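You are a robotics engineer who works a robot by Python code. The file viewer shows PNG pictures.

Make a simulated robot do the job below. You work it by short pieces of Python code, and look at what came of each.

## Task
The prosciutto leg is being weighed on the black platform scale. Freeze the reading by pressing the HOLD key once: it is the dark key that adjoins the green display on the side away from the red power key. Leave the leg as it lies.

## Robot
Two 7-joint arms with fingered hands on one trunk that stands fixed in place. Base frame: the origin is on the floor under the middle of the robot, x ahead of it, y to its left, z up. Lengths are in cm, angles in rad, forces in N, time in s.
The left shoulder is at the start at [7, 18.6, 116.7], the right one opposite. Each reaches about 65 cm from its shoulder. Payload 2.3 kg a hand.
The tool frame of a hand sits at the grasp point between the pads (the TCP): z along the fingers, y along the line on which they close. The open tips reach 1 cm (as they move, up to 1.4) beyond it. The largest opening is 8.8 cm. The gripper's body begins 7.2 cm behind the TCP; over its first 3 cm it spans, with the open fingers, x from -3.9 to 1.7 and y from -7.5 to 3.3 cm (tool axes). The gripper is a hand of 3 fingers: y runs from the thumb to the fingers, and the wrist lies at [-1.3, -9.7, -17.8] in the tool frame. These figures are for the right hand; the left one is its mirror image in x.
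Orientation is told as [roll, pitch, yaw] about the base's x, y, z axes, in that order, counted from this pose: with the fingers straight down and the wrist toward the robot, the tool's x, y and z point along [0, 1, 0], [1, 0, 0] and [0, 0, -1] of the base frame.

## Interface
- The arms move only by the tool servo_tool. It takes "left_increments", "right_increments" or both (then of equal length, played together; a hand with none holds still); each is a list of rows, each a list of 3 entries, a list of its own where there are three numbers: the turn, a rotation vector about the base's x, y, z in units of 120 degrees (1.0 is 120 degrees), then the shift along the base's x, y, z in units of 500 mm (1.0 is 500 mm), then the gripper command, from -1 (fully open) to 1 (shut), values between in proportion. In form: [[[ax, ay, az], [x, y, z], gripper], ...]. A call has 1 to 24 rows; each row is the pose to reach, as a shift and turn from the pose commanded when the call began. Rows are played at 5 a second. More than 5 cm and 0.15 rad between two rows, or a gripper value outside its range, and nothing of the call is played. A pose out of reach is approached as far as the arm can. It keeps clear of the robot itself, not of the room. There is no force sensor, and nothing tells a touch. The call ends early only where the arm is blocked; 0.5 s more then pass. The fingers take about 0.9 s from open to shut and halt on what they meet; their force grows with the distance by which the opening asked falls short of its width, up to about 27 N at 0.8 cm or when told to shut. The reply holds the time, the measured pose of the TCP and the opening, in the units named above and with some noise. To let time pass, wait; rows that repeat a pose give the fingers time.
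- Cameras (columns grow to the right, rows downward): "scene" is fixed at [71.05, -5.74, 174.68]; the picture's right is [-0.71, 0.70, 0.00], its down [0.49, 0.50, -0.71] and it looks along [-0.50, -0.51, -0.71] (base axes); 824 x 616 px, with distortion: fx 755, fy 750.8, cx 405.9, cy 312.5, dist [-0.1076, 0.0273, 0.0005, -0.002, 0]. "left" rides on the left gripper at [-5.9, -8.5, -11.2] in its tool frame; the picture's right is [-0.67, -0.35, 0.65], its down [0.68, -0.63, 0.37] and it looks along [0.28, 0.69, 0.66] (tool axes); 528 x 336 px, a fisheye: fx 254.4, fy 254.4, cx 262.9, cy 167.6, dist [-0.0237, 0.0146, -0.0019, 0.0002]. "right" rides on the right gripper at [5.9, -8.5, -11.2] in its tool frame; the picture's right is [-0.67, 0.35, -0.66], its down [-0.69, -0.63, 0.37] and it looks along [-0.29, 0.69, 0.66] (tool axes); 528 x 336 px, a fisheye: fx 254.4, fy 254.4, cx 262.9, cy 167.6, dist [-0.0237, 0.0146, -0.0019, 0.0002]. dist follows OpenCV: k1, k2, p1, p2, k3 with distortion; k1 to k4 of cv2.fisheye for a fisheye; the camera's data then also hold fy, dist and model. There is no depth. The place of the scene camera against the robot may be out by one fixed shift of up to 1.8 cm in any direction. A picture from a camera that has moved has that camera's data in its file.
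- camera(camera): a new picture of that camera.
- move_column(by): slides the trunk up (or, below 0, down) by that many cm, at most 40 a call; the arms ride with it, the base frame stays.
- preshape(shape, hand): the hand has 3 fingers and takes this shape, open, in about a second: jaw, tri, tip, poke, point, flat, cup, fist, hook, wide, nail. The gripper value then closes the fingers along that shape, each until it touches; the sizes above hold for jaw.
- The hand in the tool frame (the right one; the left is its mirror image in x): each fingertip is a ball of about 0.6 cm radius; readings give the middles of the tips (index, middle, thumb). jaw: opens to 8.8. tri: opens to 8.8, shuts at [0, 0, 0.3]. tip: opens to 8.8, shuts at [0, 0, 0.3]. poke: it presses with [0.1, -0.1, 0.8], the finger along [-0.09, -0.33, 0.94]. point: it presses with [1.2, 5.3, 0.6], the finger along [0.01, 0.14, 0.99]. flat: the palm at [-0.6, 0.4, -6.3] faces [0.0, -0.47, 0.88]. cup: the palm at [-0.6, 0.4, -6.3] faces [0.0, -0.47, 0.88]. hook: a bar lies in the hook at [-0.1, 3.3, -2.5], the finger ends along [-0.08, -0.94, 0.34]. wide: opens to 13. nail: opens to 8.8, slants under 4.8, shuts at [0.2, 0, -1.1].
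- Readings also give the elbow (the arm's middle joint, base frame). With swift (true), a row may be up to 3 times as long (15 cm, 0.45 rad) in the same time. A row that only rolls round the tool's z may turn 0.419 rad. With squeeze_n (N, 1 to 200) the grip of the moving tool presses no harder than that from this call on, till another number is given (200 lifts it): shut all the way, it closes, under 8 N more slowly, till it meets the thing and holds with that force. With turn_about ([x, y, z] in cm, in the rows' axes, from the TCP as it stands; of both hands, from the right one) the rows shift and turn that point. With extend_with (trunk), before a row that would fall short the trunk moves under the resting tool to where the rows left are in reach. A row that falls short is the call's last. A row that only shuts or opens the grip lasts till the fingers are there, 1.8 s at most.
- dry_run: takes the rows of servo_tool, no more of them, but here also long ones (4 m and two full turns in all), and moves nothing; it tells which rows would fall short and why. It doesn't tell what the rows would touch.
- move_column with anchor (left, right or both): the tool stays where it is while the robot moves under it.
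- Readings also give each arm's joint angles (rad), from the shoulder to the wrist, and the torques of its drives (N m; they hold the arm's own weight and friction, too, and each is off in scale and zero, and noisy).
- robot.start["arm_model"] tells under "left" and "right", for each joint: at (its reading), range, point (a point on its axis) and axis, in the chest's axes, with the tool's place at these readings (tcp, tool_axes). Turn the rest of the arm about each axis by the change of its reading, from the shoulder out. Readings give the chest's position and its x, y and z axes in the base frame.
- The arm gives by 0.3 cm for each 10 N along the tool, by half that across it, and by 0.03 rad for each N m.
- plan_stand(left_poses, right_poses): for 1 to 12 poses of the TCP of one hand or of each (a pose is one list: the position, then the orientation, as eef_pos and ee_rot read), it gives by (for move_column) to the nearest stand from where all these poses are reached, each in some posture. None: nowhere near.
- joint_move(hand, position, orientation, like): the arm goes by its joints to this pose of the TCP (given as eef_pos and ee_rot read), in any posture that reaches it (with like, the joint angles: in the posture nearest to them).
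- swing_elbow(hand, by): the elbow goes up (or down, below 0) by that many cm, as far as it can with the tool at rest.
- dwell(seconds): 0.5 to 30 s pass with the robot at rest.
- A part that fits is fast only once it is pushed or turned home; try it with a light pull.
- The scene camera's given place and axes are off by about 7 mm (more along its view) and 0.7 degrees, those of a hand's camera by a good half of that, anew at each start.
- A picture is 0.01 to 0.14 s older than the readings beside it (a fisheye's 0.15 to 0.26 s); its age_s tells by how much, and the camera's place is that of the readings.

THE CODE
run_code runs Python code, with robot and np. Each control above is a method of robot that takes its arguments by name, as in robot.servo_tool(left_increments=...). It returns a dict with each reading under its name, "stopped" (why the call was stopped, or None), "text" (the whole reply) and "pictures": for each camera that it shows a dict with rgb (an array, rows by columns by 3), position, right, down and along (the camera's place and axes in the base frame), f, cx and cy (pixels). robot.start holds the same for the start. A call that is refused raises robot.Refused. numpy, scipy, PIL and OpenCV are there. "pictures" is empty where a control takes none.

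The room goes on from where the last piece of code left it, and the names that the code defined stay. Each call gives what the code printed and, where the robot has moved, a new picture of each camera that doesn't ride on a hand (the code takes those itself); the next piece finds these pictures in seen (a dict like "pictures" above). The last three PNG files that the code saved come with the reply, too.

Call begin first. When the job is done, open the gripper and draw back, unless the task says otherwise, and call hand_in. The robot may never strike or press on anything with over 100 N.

Request:
begin()

```text
The code runs in /workdir/runs/start0.
time: 0.0
left_eef_pos: [36.27, -5.66, 120.22]
left_ee_rot: [0.001, 0.0, -0.001]
left_gripper_width: 8.75
left_shape: jaw
left_fingertips: [[-0.57, 4.86, 0.21], [0.94, 4.98, 0.33], [0.01, -4.98, 0.09]]
left_joint angles: [2.512, -0.01, 1.442, 1.398, 1.881, 1.496, -1.763]
left_joint torques: [4.27, 2.62, 1.37, -1.92, -0.3, -0.12, 0.01]
left_elbow: [20.57, 16.33, 135.01]
right_eef_pos: [25.44, -37.73, 120.79]
right_ee_rot: [-0.002, 0.0, 0.002]
right_gripper_width: 8.75
right_shape: jaw
right_fingertips: [[0.48, 4.95, 0.27], [-0.91, 5.06, 0.36], [0.05, -5.05, 0.05]]
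right_joint angles: [2.967, -0.133, -1.379, 1.805, 0.852, -1.361, -1.522]
right_joint torques: [1.62, -2.09, -0.58, -2.24, 0.33, -0.02, 0.04]
right_elbow: [11.27, -17.73, 139.24]
trunk travel left (down, up): [-72.5, 11.5]
chest position: [0.31, -0.34, 116.78]
chest axes: [[1.0, 0.0002, -0.0031], [-0.0002, 1.0, 0.0022], [0.0031, -0.0022, 1.0]]
at 0 s; pictures: scene
```

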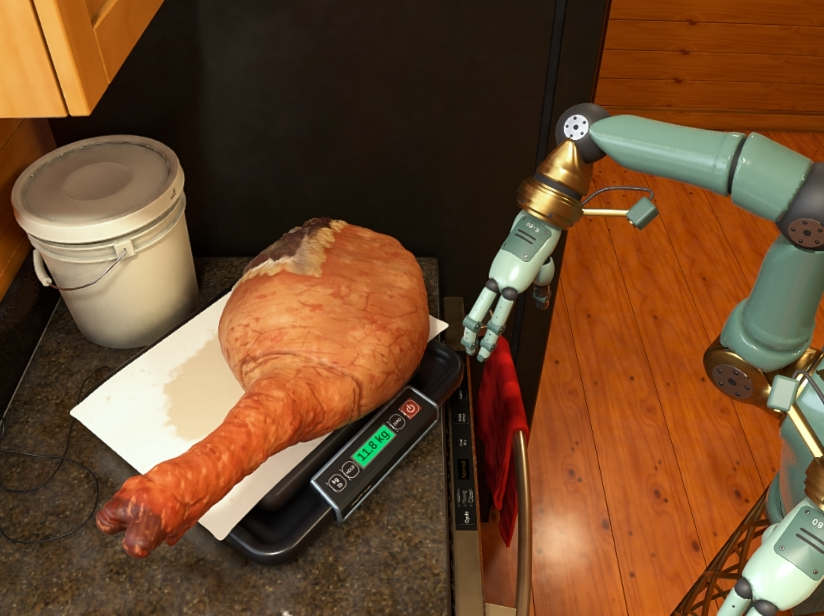

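```python
from PIL import Image
import cv2
s=robot.start
print(s.keys())
p=s['pictures']['scene']
print({k:v for k,v in p.items() if k!='rgb'})
im=Image.fromarray(p['rgb'])
im.crop((290,370,470,540)).resize((1080,1020),Image.BICUBIC).save('a.png')
for c in ['left','right']:
    r=robot.camera(camera=c)
    q=r['pictures'][c]
    print({k:v for k,v in q.items() if k!='rgb'})
    Image.fromarray(q['rgb']).resize((1056,672),Image.BICUBIC).save(c+'.png')
print(s['arm_model'])
```

```text
dict_keys(['stopped', 'text', 'time', 'left_eef_pos', 'left_ee_rot', 'left_gripper_width', 'left_shape', 'left_fingertips', 'left_joint angles', 'left_joint torques', 'left_elbow', 'right_eef_pos', 'right_ee_rot', 'right_gripper_width', 'right_shape', 'right_fingertips', 'right_joint angles', 'right_joint torques', 'right_elbow', 'trunk travel left (down, up)', 'chest position', 'chest axes', 'pictures', 'arm_model'])
{'position': array([ 71.05,  -5.74, 174.68]), 'right': array([-0.7139,  0.7003,  0.    ]), 'down': array([ 0.4945,  0.5041, -0.7081]), 'along': array([-0.4958, -0.5055, -0.7061]), 'f': 755.0, 'cx': 405.9, 'cy': 312.5, 'fy': 750.8, 'dist': array([-0.1076,  0.0273,  0.0005, -0.002 ,  0.    ]), 'model': 'radial', 'age_s': 0.128}
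{'position': array([ 27.86, -11.84, 131.42]), 'right': array([-0.3483, -0.6691, -0.6566]), 'down': array([-0.6282,  0.6865, -0.3663]), 'along': array([ 0.6958,  0.2849, -0.6593]), 'f': 254.4, 'cx': 262.9, 'cy': 167.6, 'fy': 254.4, 'dist': array([-0.0237,  0.0146, -0.0019,  0.0002]), 'model': 'fisheye', 'age_s': 0.188}
{'position': array([ 17.08, -31.89, 132.05]), 'right': array([ 0.3488, -0.669 ,  0.6564]), 'down': array([-0.6294, -0.6861, -0.3648]), 'along': array([ 0.6944, -0.286 , -0.6603]), 'f': 254.4, 'cx': 262.9, 'cy': 167.6, 'fy': 254.4, 'dist': array([-0.0237,  0.0146, -0.0019,  0.0002]), 'model': 'fisheye', 'age_s': 0.239}
{'left': {'at': [2.51066, -0.00995, 1.44182, 1.39818, 1.88129, 1.49505, -1.76313], 'range': [[-1.15192, 2.96706], [-0.40143, 2.56563], [-2.56563, 2.56563], [0.03491, 2.51327], [-2.86234, 2.86234], [-2.00713, 2.00713], [-3.00197, 3.00197]], 'point': [[6.64, 13.48, -0.04], [6.64, 18.85, -0.05], [10.67, 18.79, 5.51], [20.31, 16.38, 18.28], [22.94, 10.14, 20.55], [25.78, -3.91, 21.39], [29.11, -3.93, 17.02]], 'axis': [[0.0, -1.0, 0.0022], [-0.8093, 0.0013, 0.5874], [-0.5874, 0.0081, -0.8093], [0.8033, 0.1273, -0.5818], [-0.1977, 0.9785, -0.0589], [0.7803, 0.1935, 0.5947], [-0.6065, 0.0026, 0.7951]], 'slides': [False, False, False, False, False, False, False], 'tcp': [35.57, -5.24, 3.67], 'tool_axes': [[-0.0002, 1.0, -0.0035], [1.0, 0.0003, 0.0059], [0.0059, -0.0035, -1.0]]}, 'right': {'at': [2.96723, -0.13282, -1.37881, 1.8038, 0.85242, -1.36101, -1.52175], 'range': [[-1.15192, 2.96706], [-0.40143, 2.56563], [-2.56563, 2.56563], [0.03491, 2.51327], [-2.86234, 2.86234], [-2.00713, 2.00713], [-3.00197, 3.00197]], 'point': [[6.64, -12.96, 0.02], [6.64, -18.34, 0.03], [7.8, -17.41, 6.73], [10.99, -17.5, 22.6], [12.6, -24.32, 23.96], [14.98, -38.36, 22.08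], [18.31, -38.38, 17.71]], 'axis': [[0.0, -1.0, 0.0022], [0.9854, -0.0004, -0.1704], [0.1689, 0.1346, 0.9764], [0.963, 0.1887, -0.1926], [0.1655, -0.9775, -0.1304], [-0.7941, -0.0536, -0.6054], [0.6065, -0.0043, -0.7951]], 'slides': [False, False, False, False, False, False, False], 'tcp': [24.77, -37.19, 4.35], 'tool_axes': [[-0.001, 1.0, -0.0062], [1.0, 0.0011, 0.0059], [0.0059, -0.0062, -1.0]]}}
at 0 s; pictures: a.png, left.png, right.png
```

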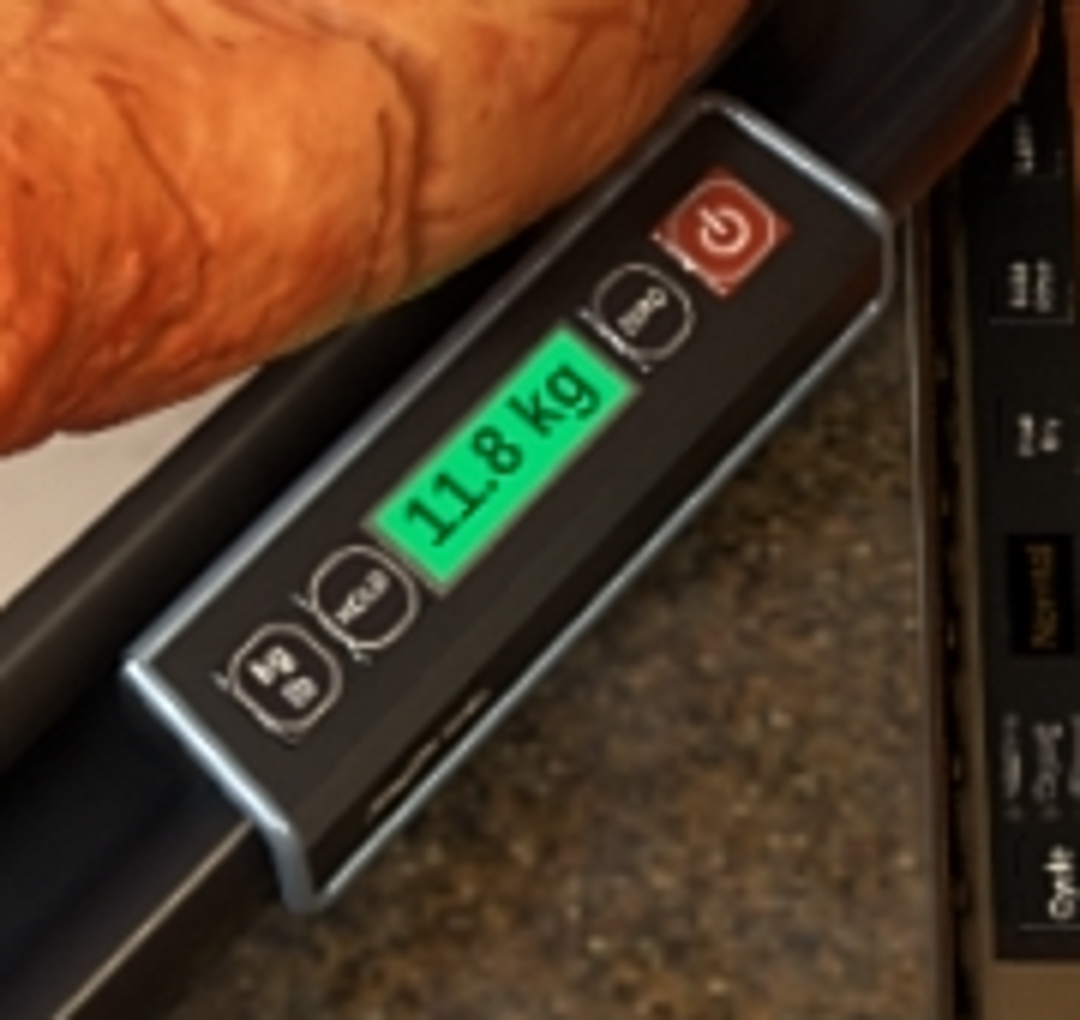

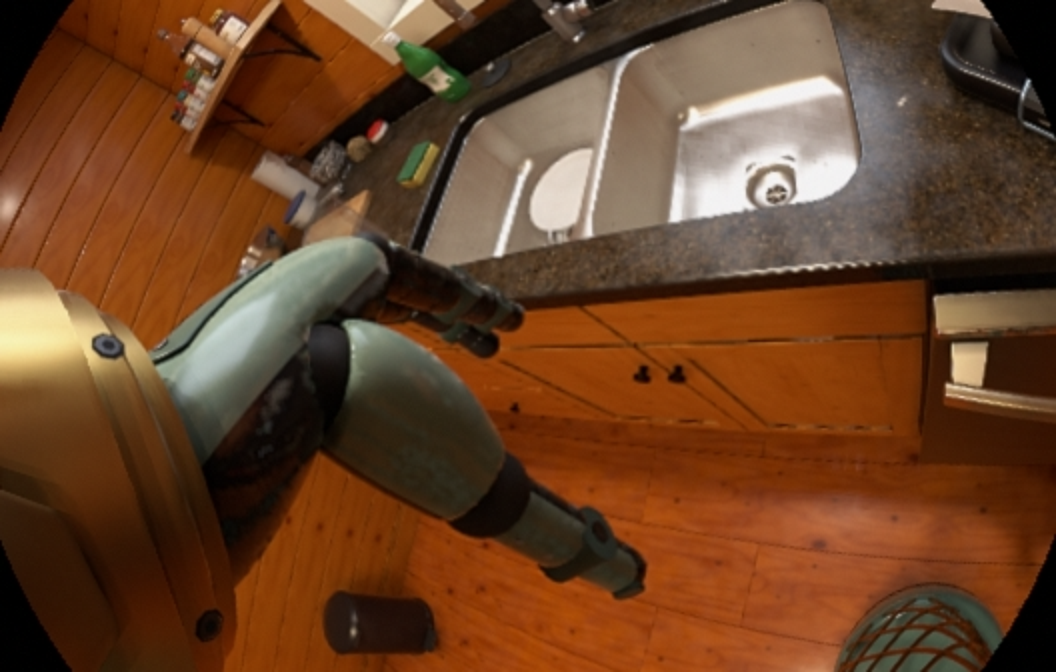

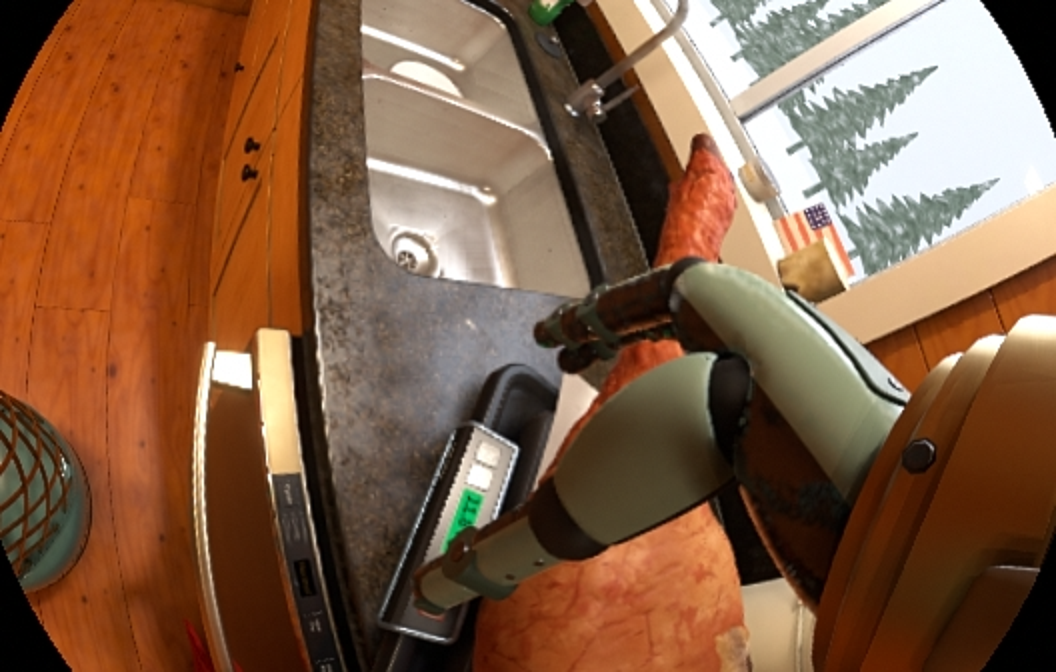

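```python
def ray(p,u,v):
    K=np.array([[p['f'],0,p['cx']],[0,p['fy'],p['cy']],[0,0,1.]])
    pt=np.array([[[u,v]]],float)
    if p['model']=='fisheye':
        n=cv2.fisheye.undistortPoints(pt,K,np.array(p['dist'],float))[0,0]
    else:
        n=cv2.undistortPoints(pt,K,np.array(p['dist'],float))[0,0]
    d=n[0]*np.array(p['right'])+n[1]*np.array(p['down'])+np.array(p['along'])
    return np.array(p['position'],float),d/np.linalg.norm(d)
def proj(p,X):
    K=np.array([[p['f'],0,p['cx']],[0,p['fy'],p['cy']],[0,0,1.]])
    R=np.array([p['right'],p['down'],p['along']])
    Y=(np.atleast_2d(X)-p['position'])@R.T
    if p['model']=='fisheye':
        o=cv2.fisheye.projectPoints(Y.reshape(-1,1,3),np.zeros(3),np.zeros(3),K,np.array(p['dist'],float))[0]
    else:
        o=cv2.projectPoints(Y.reshape(-1,1,3),np.zeros(3),np.zeros(3),K,np.array(p['dist'],float))[0]
    return o.reshape(-1,2)
def tri(rays):
    A=np.zeros((3,3));b=np.zeros(3)
    for o,d in rays:
        M=np.eye(3)-np.outer(d,d);A+=M;b+=M@o
    X=np.linalg.solve(A,b)
    return X,[float(np.linalg.norm(np.cross(X-o,d))) for o,d in rays]
def crop(p,box,k,name):
    Image.fromarray(p['rgb']).crop(box).resize(((box[2]-box[0])*k,(box[3]-box[1])*k),Image.BICUBIC).save(name)
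def cp(box,k,u,v): return ((u+.5)/k-.5+box[0],(v+.5)/k-.5+box[1])
np.set_printoptions(precision=2,suppress=True)
S0=s['pictures']['scene']; R0=q
b=(290,370,470,540)
for n,a,c in [('hold',(362,597),(480,476)),('kg',(285,678),(489,453)),('corner',(130,665),(519,447)),('corner2',(290,830),(476,422)),('corner3',(705,95),(455,640))]:
    print(n,tri([ray(S0,*cp(b,6,*a)),ray(R0,*cp((0,0),2,*c))]))
crop(R0,(170,190,290,330),7,'a.png')
```

```text
hold (array([ 38.89, -49.73,  94.14]), [1.223274890795439, 1.223274890795461])
kg (array([ 41.39, -49.36,  94.24]), [1.2785500075280403, 1.2785500075280327])
corner (array([ 43.7 , -51.49,  95.02]), [1.3453047832434382, 1.3453047832434075])
corner2 (array([ 43.51, -46.91,  93.57]), [1.3026734427580962, 1.3026734427580875])
corner3 (array([ 24.36, -54.13,  94.9 ]), [1.3028913162489477, 1.302891316248943])
at 0 s; pictures: a.png
```

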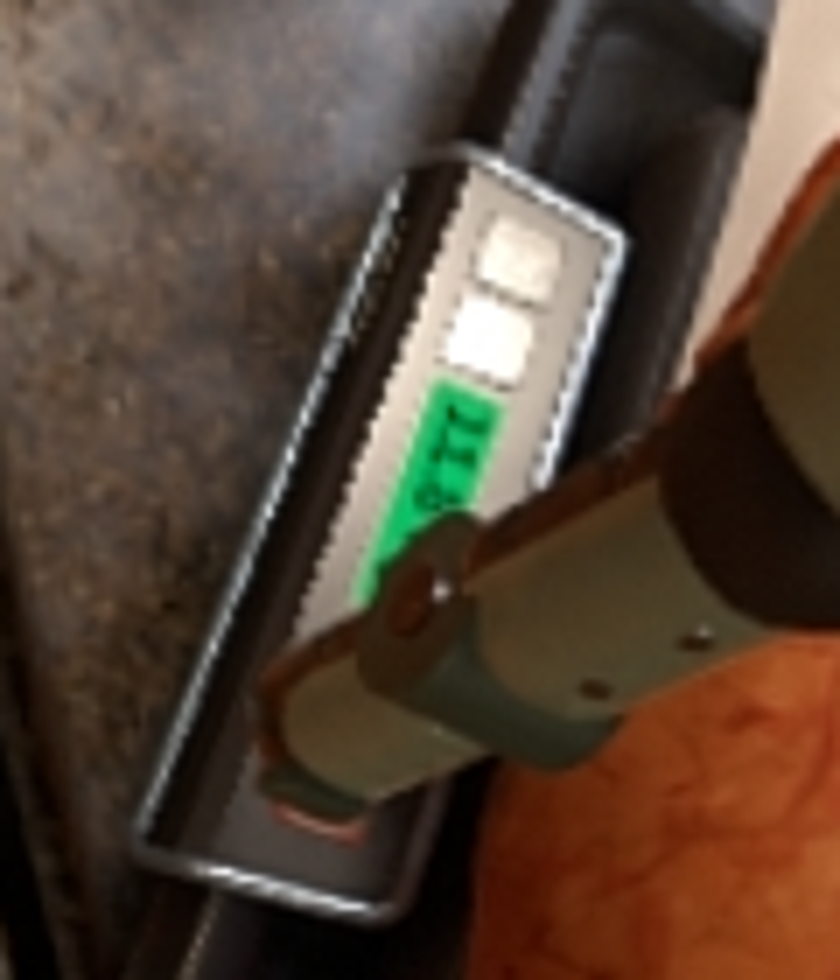

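```python
from scipy.spatial.transform import Rotation as Rot
RB=np.array([[0,1,0],[1,0,0],[0,0,-1.]]).T
def Rof(e): return Rot.from_euler('xyz',e).as_matrix()@RB
def eof(R): return Rot.from_matrix(R@RB.T).as_euler('xyz')
last=None
def show(r):
    global last; last=r
    print(r['stopped'],'t',r['time'],r['right_eef_pos'],r['right_ee_rot'],'tips',r['right_fingertips'],'q',r['right_joint angles'],'tau',r['right_joint torques'],'elb',r['right_elbow'],'chest',r['chest position'])
def rows_to(P,R,step=2.5,astep=0.1,g=-1):
    P0=np.array(last['right_eef_pos']);Rc=Rof(last['right_ee_rot'])
    d=np.array(P)-P0; rv=Rot.from_matrix(R@Rc.T).as_rotvec()
    n=int(max(1,np.ceil(np.linalg.norm(d)/step),np.ceil(np.linalg.norm(rv)/astep)))
    return [[(rv*i/n/np.radians(120)).tolist(),(d*i/n/50).tolist(),g] for i in range(1,n+1)]
def go(P,R,**k):
    r=robot.servo_tool(right_increments=rows_to(P,R,**k)); show(r); return r
shots={}
def snap(name,k=2):
    robot.dwell(seconds=0.5)
    r=robot.camera(camera='right'); p=r['pictures']['right']; shots[name]=(p,r)
    Image.fromarray(p['rgb']).resize((528*k,336*k),Image.BICUBIC).save(name+'.png'); return p
r=robot.preshape(shape='poke',hand='right'); show(r); print(r['text'])
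p=snap('v0')
print(shots['v0'][1].keys())
```

```text
None t 1.6 [25.42, -37.72, 120.76] [0.0, 0.001, 0.002] tips [[0.12, 0.53, 0.39], [-0.79, -0.32, -3.69], [0.88, 0.08, -3.16]] q [2.967, -0.133, -1.379, 1.805, 0.852, -1.361, -1.522] tau [1.55, -1.97, -0.65, -2.46, 0.3, 0.02, 0.03] elb [11.27, -17.73, 139.24] chest [0.3, -0.34, 116.78]
time: 1.6
left_eef_pos: [36.26, -5.67, 120.22]
left_ee_rot: [0.001, 0.002, -0.001]
left_gripper_width: 8.75
left_shape: jaw
left_fingertips: [[-0.57, 4.86, 0.21], [0.94, 4.98, 0.33], [0.01, -4.98, 0.09]]
left_joint angles: [2.51, -0.01, 1.442, 1.396, 1.881, 1.496, -1.765]
left_joint torques: [4.2, 2.49, 1.43, -2.03, -0.31, -0.11, 0.0]
left_elbow: [20.57, 16.33, 135.01]
right_eef_pos: [25.42, -37.72, 120.76]
right_ee_rot: [0.0, 0.001, 0.002]
right_gripper_width: 0.01
right_shape: poke
right_fingertips: [[0.12, 0.53, 0.39], [-0.79, -0.32, -3.69], [0.88, 0.08, -3.16]]
right_joint angles: [2.967, -0.133, -1.379, 1.805, 0.852, -1.361, -1.522]
right_joint torques: [1.55, -1.97, -0.65, -2.46, 0.3, 0.02, 0.03]
right_elbow: [11.27, -17.73, 139.24]
trunk travel left (down, up): [-72.5, 11.5]
chest position: [0.3, -0.34, 116.78]
chest axes: [[1.0, 0.0, -0.003], [0.0, 1.0, 0.0022], [0.003, -0.0022, 1.0]]
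dict_keys(['stopped', 'text', 'taken', 'pictures'])
at 2 s; pictures: scene, v0.png
```

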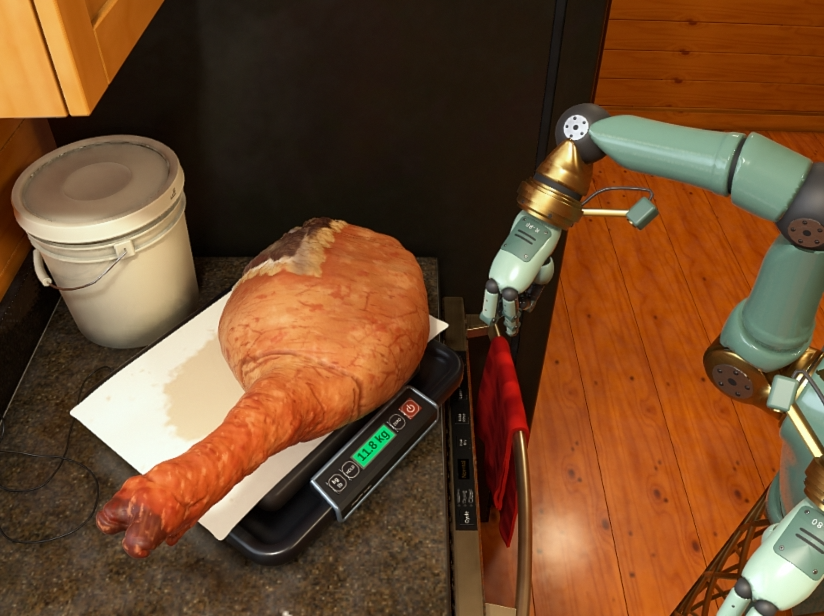

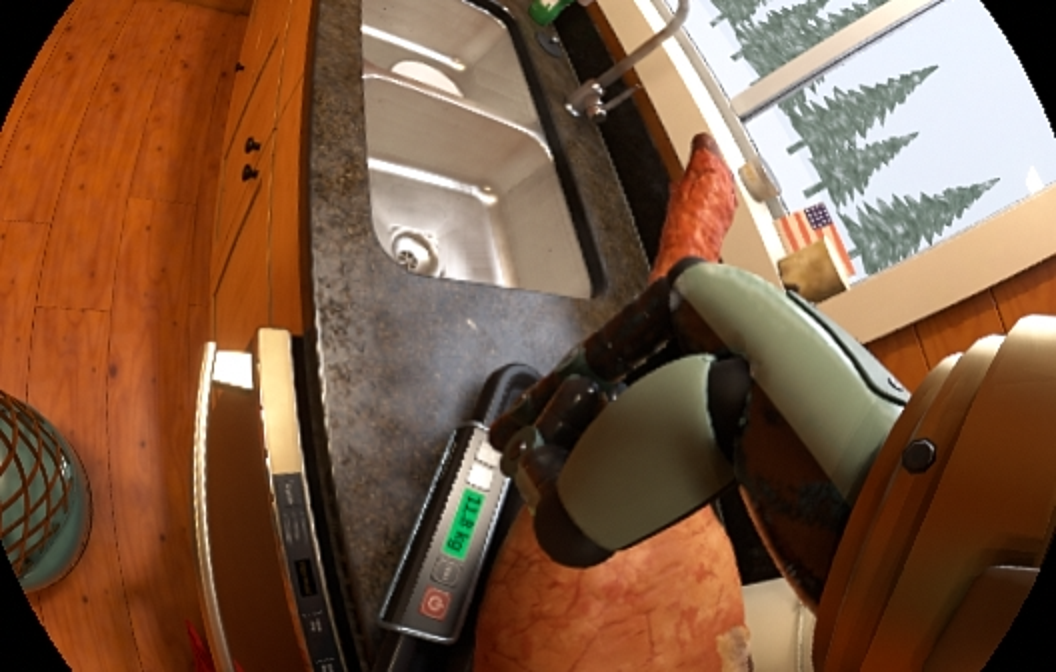

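```python
def Rfinger(fd,yaw):
    # tool orientation with given yaw whose finger axis points along fd
    f=np.array([-0.09,-0.33,0.94]);f/=np.linalg.norm(f)
    R=Rof([0,0,yaw]); a=R@f; fd=np.array(fd,float)/np.linalg.norm(fd)
    ax=np.cross(a,fd); ang=np.arcsin(np.linalg.norm(ax))
    return Rot.from_rotvec(ax/np.linalg.norm(ax)*ang).as_matrix()@R
for yaw in [0,-0.5,-0.9]:
    R=Rfinger([0.04,-0.3,-0.95],yaw); print(yaw,eof(R),'wrist',R@[-1.3,-9.7,-17.8],'cam',R@[5.9,-8.5,-11.2])
    print(robot.dry_run(right_increments=rows_to([39,-50,94],R))['text'])
print(robot.dry_run(right_increments=rows_to([33,-40,110],Rof([0,0,-0.4])))['text'])
```

```text
0 [-0.23 -0.35  0.15] wrist [-15.39   0.55  13.25] cam [-12.36   6.56   6.07]
every row is in reach
right fingertips at the last pose, as now bent (base frame): [[39.1, -49.7, 93.8], [37.3, -50.0, 97.7], [37.5, -48.8, 97.1]]
-0.5 [-0.19 -0.5  -0.35] wrist [-15.22   7.79  10.97] cam [-8.74 11.61  4.63]
every row is in reach
right fingertips at the last pose, as now bent (base frame): [[39.2, -49.8, 93.8], [36.9, -49.2, 97.4], [37.7, -48.2, 96.9]]
-0.9 [-0.1  -0.59 -0.79] wrist [-12.35  13.1    9.42] cam [-4.17 14.1   4.03]
right hand would fall short: row 11, 12, 13 (row 11: joint 5 at its end (1 is at the shoulder); short by 1.4 cm and 0.052 rad; another posture of the arm reaches the last pose; with extend_with the robot looks for a place from which the rows are in reach)
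right fingertips at the last pose, as now bent (base frame): [[39.3, -49.9, 93.8], [36.9, -48.4, 97.2], [38.1, -47.8, 96.8]]
every row is in reach
right fingertips at the last pose, as now bent (base frame): [[33.1, -39.7, 109.8], [32.4, -40.5, 114.0], [33.0, -39.3, 113.6]]
at 2 s; pictures: scene
```

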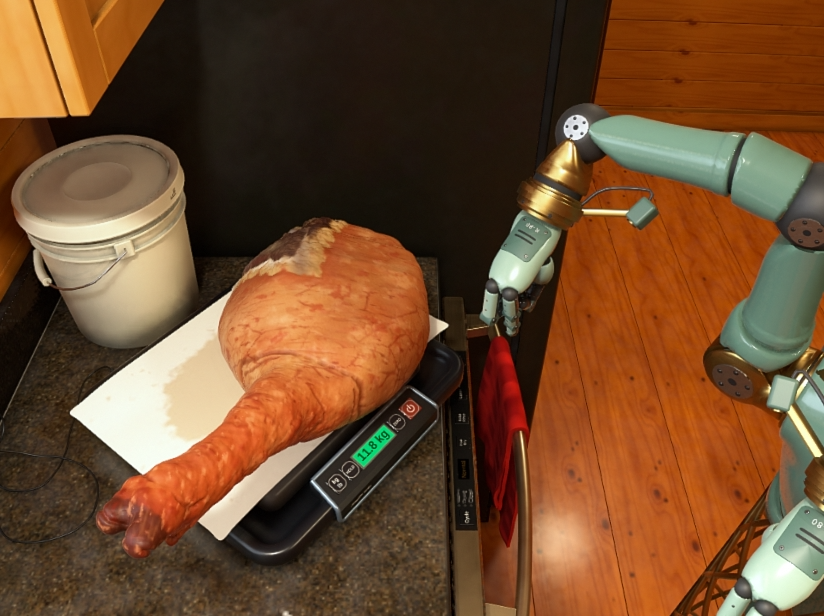

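```python
go([33,-41,110],Rof([0,0,-0.4])); snap('v1')
go([41,-43,106],Rof([0,0,-0.4])); snap('v2')
```

```text
None t 3.9 [33.07, -40.92, 110.12] [0.0, -0.001, -0.402] tips [[0.26, 0.1, 0.31], [-0.83, -0.23, -3.92], [0.52, -0.37, -3.46]] q [2.552, -0.11, -1.248, 2.0, 1.391, -0.942, -1.485] tau [3.8, -2.27, -1.38, -1.63, 0.31, 0.03, -0.01] elb [20.67, -18.24, 135.4] chest [0.46, -0.14, 116.77]
None t 6.2 [40.84, -42.99, 106.0] [0.0, -0.001, -0.402] tips [[0.26, 0.1, 0.31], [-0.83, -0.23, -3.92], [0.52, -0.37, -3.46]] q [2.332, 0.033, -1.075, 1.672, 1.478, -0.822, -1.326] tau [5.2, -2.43, -1.91, -1.5, 0.26, 0.05, -0.01] elb [24.16, -21.04, 131.44] chest [0.51, -0.16, 116.77]
at 7 s; pictures: scene, v1.png, v2.png
```

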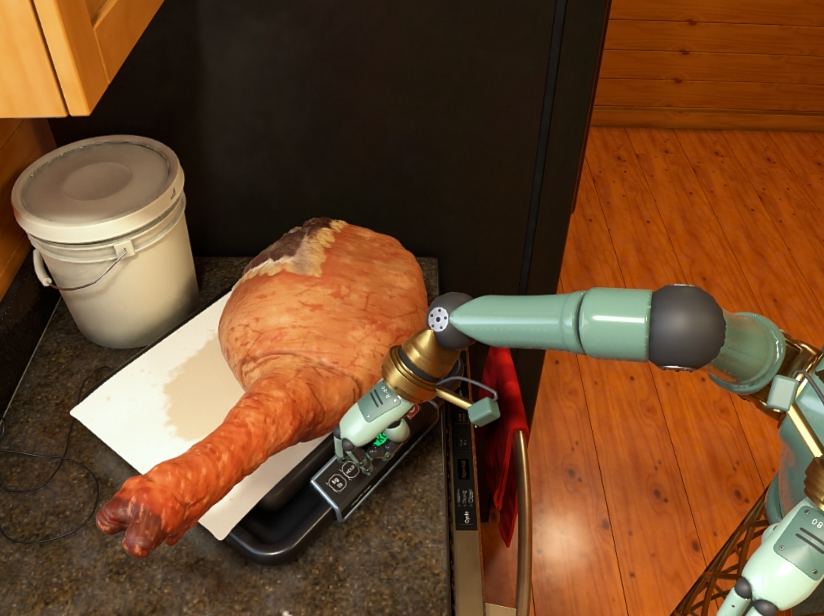

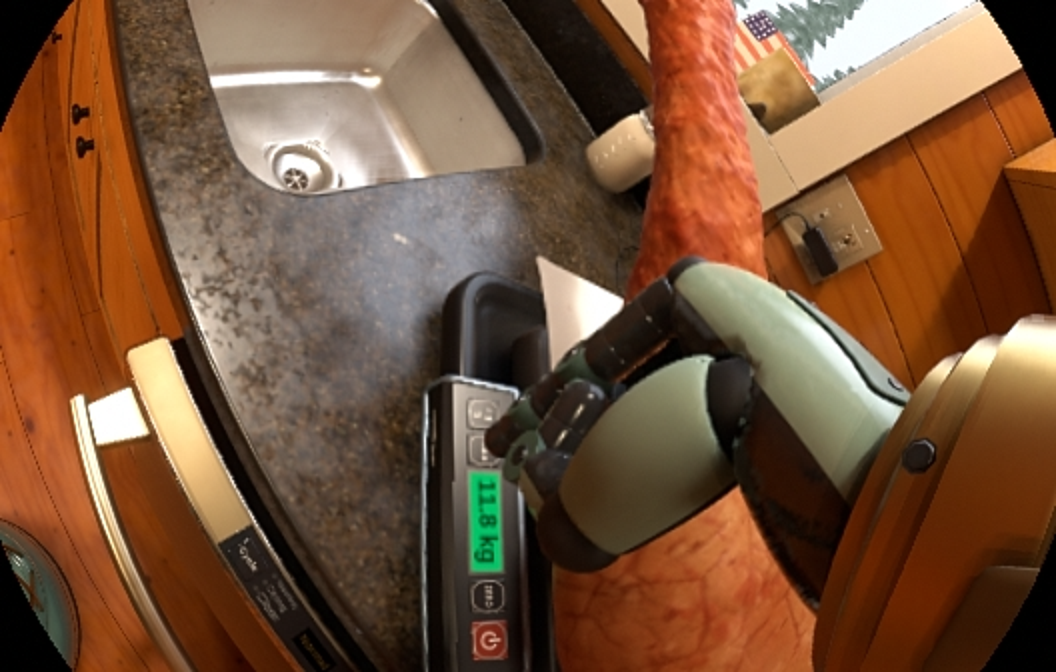

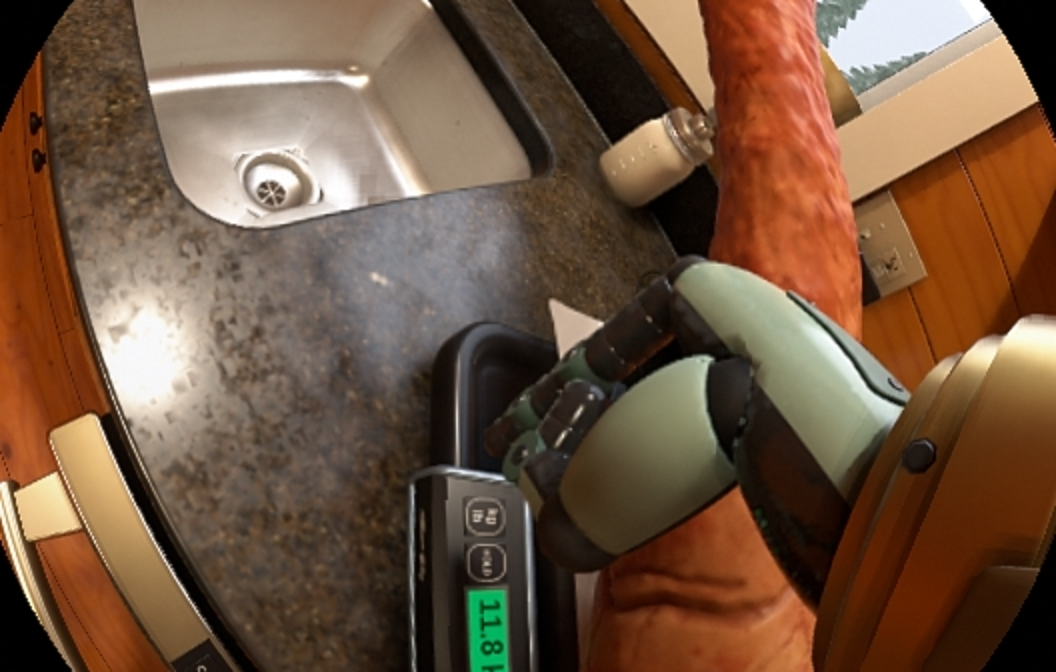

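```python
go([38,-42,101],Rof([-0.15,-0.2,-0.4])); snap('v3')
go([36,-45,104],Rof([0,0,0.1])); snap('v4')
```

```text
None t 7.8 [37.98, -41.93, 100.97] [-0.158, -0.201, -0.393] tips [[0.26, 0.1, 0.31], [-0.83, -0.23, -3.92], [0.52, -0.37, -3.46]] q [2.239, -0.075, -0.984, 2.133, 2.339, -0.827, -2.189] tau [4.46, -1.0, -2.02, -1.23, 0.24, -0.27, 0.02] elb [25.79, -19.18, 129.95] chest [0.47, -0.24, 116.84]
None t 10.0 [36.03, -45.04, 104.01] [0.004, 0.002, 0.094] tips [[0.26, 0.1, 0.31], [-0.83, -0.23, -3.92], [0.52, -0.37, -3.46]] q [2.346, 0.323, -1.152, 1.557, 1.41, -1.173, -1.887] tau [3.72, -3.39, -1.35, -1.91, 0.27, -0.17, 0.05] elb [22.53, -27.9, 130.66] chest [0.54, -0.34, 116.63]
at 10 s; pictures: scene, v3.png, v4.png
```

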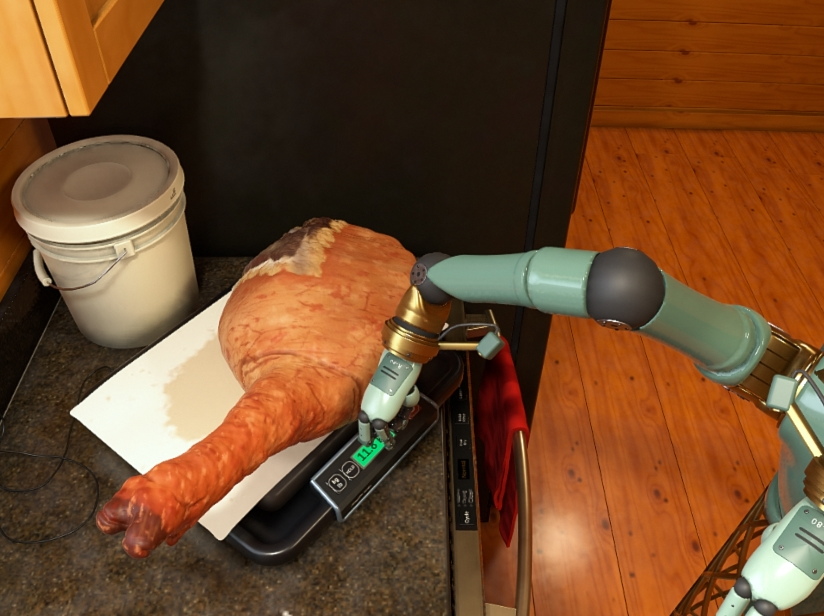

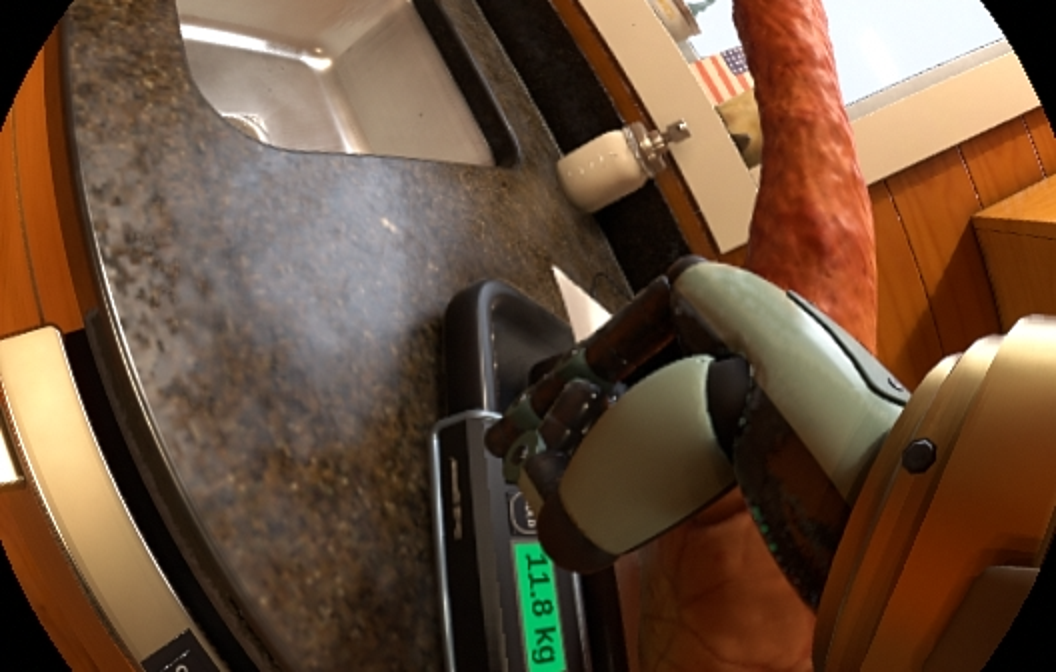

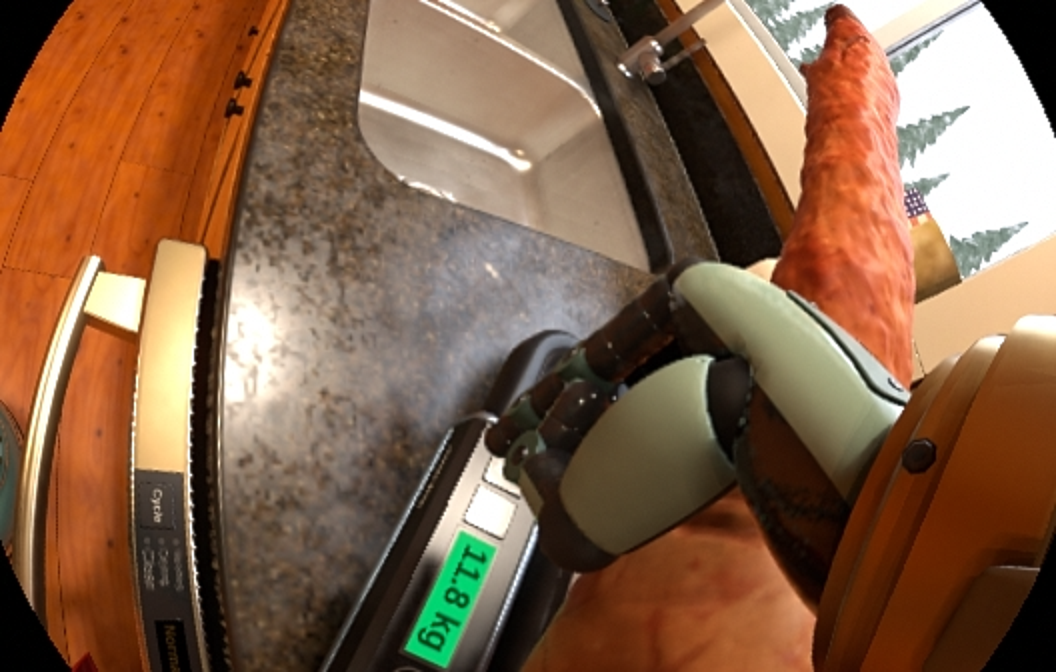

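```python
boxes={'v0':(200,205,270,315),'v1':(210,185,280,335),'v2':(200,226,270,336),'v3':(230,226,300,336),'v4':(195,226,275,336)}
W=Image.new('RGB',(1700,900))
x=0
for n in ['v1','v2','v4']:
    bx=boxes[n]; im=Image.fromarray(shots[n][0]['rgb']).crop(bx); im=im.resize((im.width*6,im.height*6),Image.BICUBIC); W.paste(im,(x,0)); print(n,x); x+=500
W.save('a.png')
def green(p):
    a=p['rgb'].astype(float); k=8
    g=a[...,1]-a[...,0]
    g=cv2.resize(g,None,fx=k,fy=k,interpolation=cv2.INTER_CUBIC)
    m=(g>65).astype(np.uint8)
    m=cv2.morphologyEx(m,cv2.MORPH_CLOSE,np.ones((9,9),np.uint8))
    cs,_=cv2.findContours(m,cv2.RETR_EXTERNAL,cv2.CHAIN_APPROX_NONE)
    c=max(cs,key=cv2.contourArea); h=cv2.convexHull(c)
    ap=cv2.approxPolyDP(h,4*k,True)[:,0]
    return (ap+.5)/k-.5
for n in shots: print(n,green(shots[n][0]).round(1).tolist())
print(green(S0))
```

```text
v1 0
v2 500
v4 1000
v0 [[234.1, 244.1], [241.4, 248.9], [229.4, 278.8], [221.2, 273.2]]
v1 [[235.3, 235.9], [249.1, 237.8], [249.4, 284.9], [235.2, 283.6]]
v2 [[250.8, 294.7], [253.8, 335.4], [234.8, 335.4], [233.7, 296.2]]
v3 [[258.3, 271.6], [268.9, 271.4], [275.3, 280.2], [281.3, 335.4], [264.1, 335.4]]
v4 [[231.3, 265.3], [247.6, 274.6], [221.3, 333.3], [202.1, 323.2]]
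[[384.69 425.19]
 [393.69 435.69]
 [362.19 465.94]
 [352.44 455.31]]
at 10 s; pictures: a.png
```

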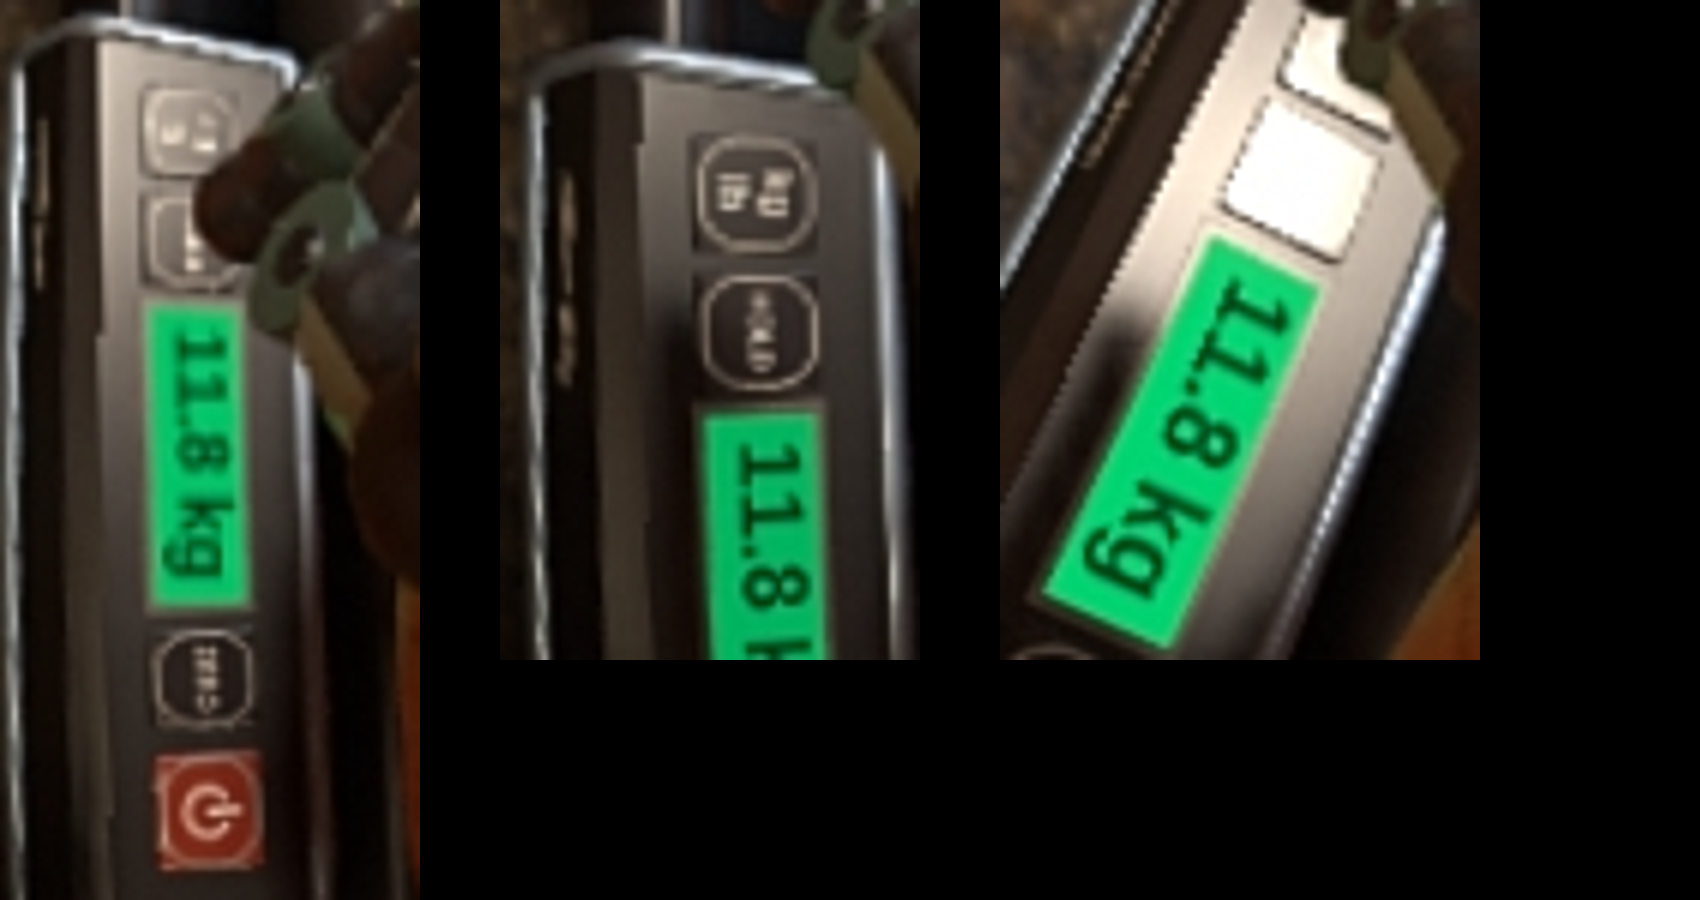

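```python
P={n:shots[n][0] for n in shots}
obs={
'A':{'v0':(234.1,244.1),'v1':cp(boxes['v1'],6,150,308),'v2':cp(boxes['v2'],6,204,416),'v3':(256.8,271.7),'v4':cp(boxes['v4'],6,213,235)},
'B':{'v0':(242.0,248.6),'v1':cp(boxes['v1'],6,241,311),'v2':cp(boxes['v2'],6,314,414),'v4':cp(boxes['v4'],6,319,290)},
'C':{'v0':(229.6,279.3),'v1':cp(boxes['v1'],6,247,605),'v4':cp(boxes['v4'],6,165,648)},
'D':{'v0':(220.8,273.6),'v1':cp(boxes['v1'],6,153,602),'v4':cp(boxes['v4'],6,42,594)},
'hold':{'v0':cp((170,190),7,488,338),'v1':cp(boxes['v1'],6,192,241),'v2':cp(boxes['v2'],6,260,332),'v4':cp(boxes['v4'],6,303,178)},
'kg':{'v0':cp((170,190),7,518,258),'v1':cp(boxes['v1'],6,189,132),'v2':cp(boxes['v2'],6,256,194)},
}
X={}
for k,o in obs.items():
    X[k],res=tri([ray(P[n],*uv) for n,uv in o.items()]); print(k,X[k],np.array(res))
e1=(X['A']+X['B']-X['C']-X['D']);e2=(X['B']+X['C']-X['A']-X['D'])
nn=np.cross(e2,e1);nn/=np.linalg.norm(nn);print(e1/2,e2/2,nn)
Pc=np.array(last['right_eef_pos']);Rc=Rof(last['right_ee_rot'])
tip=Pc+Rc@np.array(last['right_fingertips'][0])
print(proj(P['v4'],tip), proj(seen['scene'],tip))
im=Image.fromarray(P['v1']['rgb']).crop((225,185,295,245)).resize((1050,900),Image.BICUBIC);im.save('a.png')
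crop(seen['scene'],(350,400,430,470),12,'b.png')
```

```text
A [ 36.78 -49.83  94.96] [0.33 0.08 0.25 0.14 0.13]
B [ 36.87 -51.51  95.76] [0.13 0.16 0.13 0.13]
C [ 30.47 -51.86  96.36] [0.14 0.11 0.09]
D [ 30.28 -49.86  96.2 ] [0.07 0.05 0.04]
hold [ 38.16 -50.1   95.83] [0.05 0.08 0.08 0.07]
kg [ 40.64 -49.87  95.67] [0.02 0.05 0.08]
[ 6.45  0.19 -0.92] [ 0.15 -1.84  0.48] [0.13 0.26 0.96]
[[249.08 211.99]] [[385.25 426.83]]
at 10 s; pictures: a.png, b.png
```

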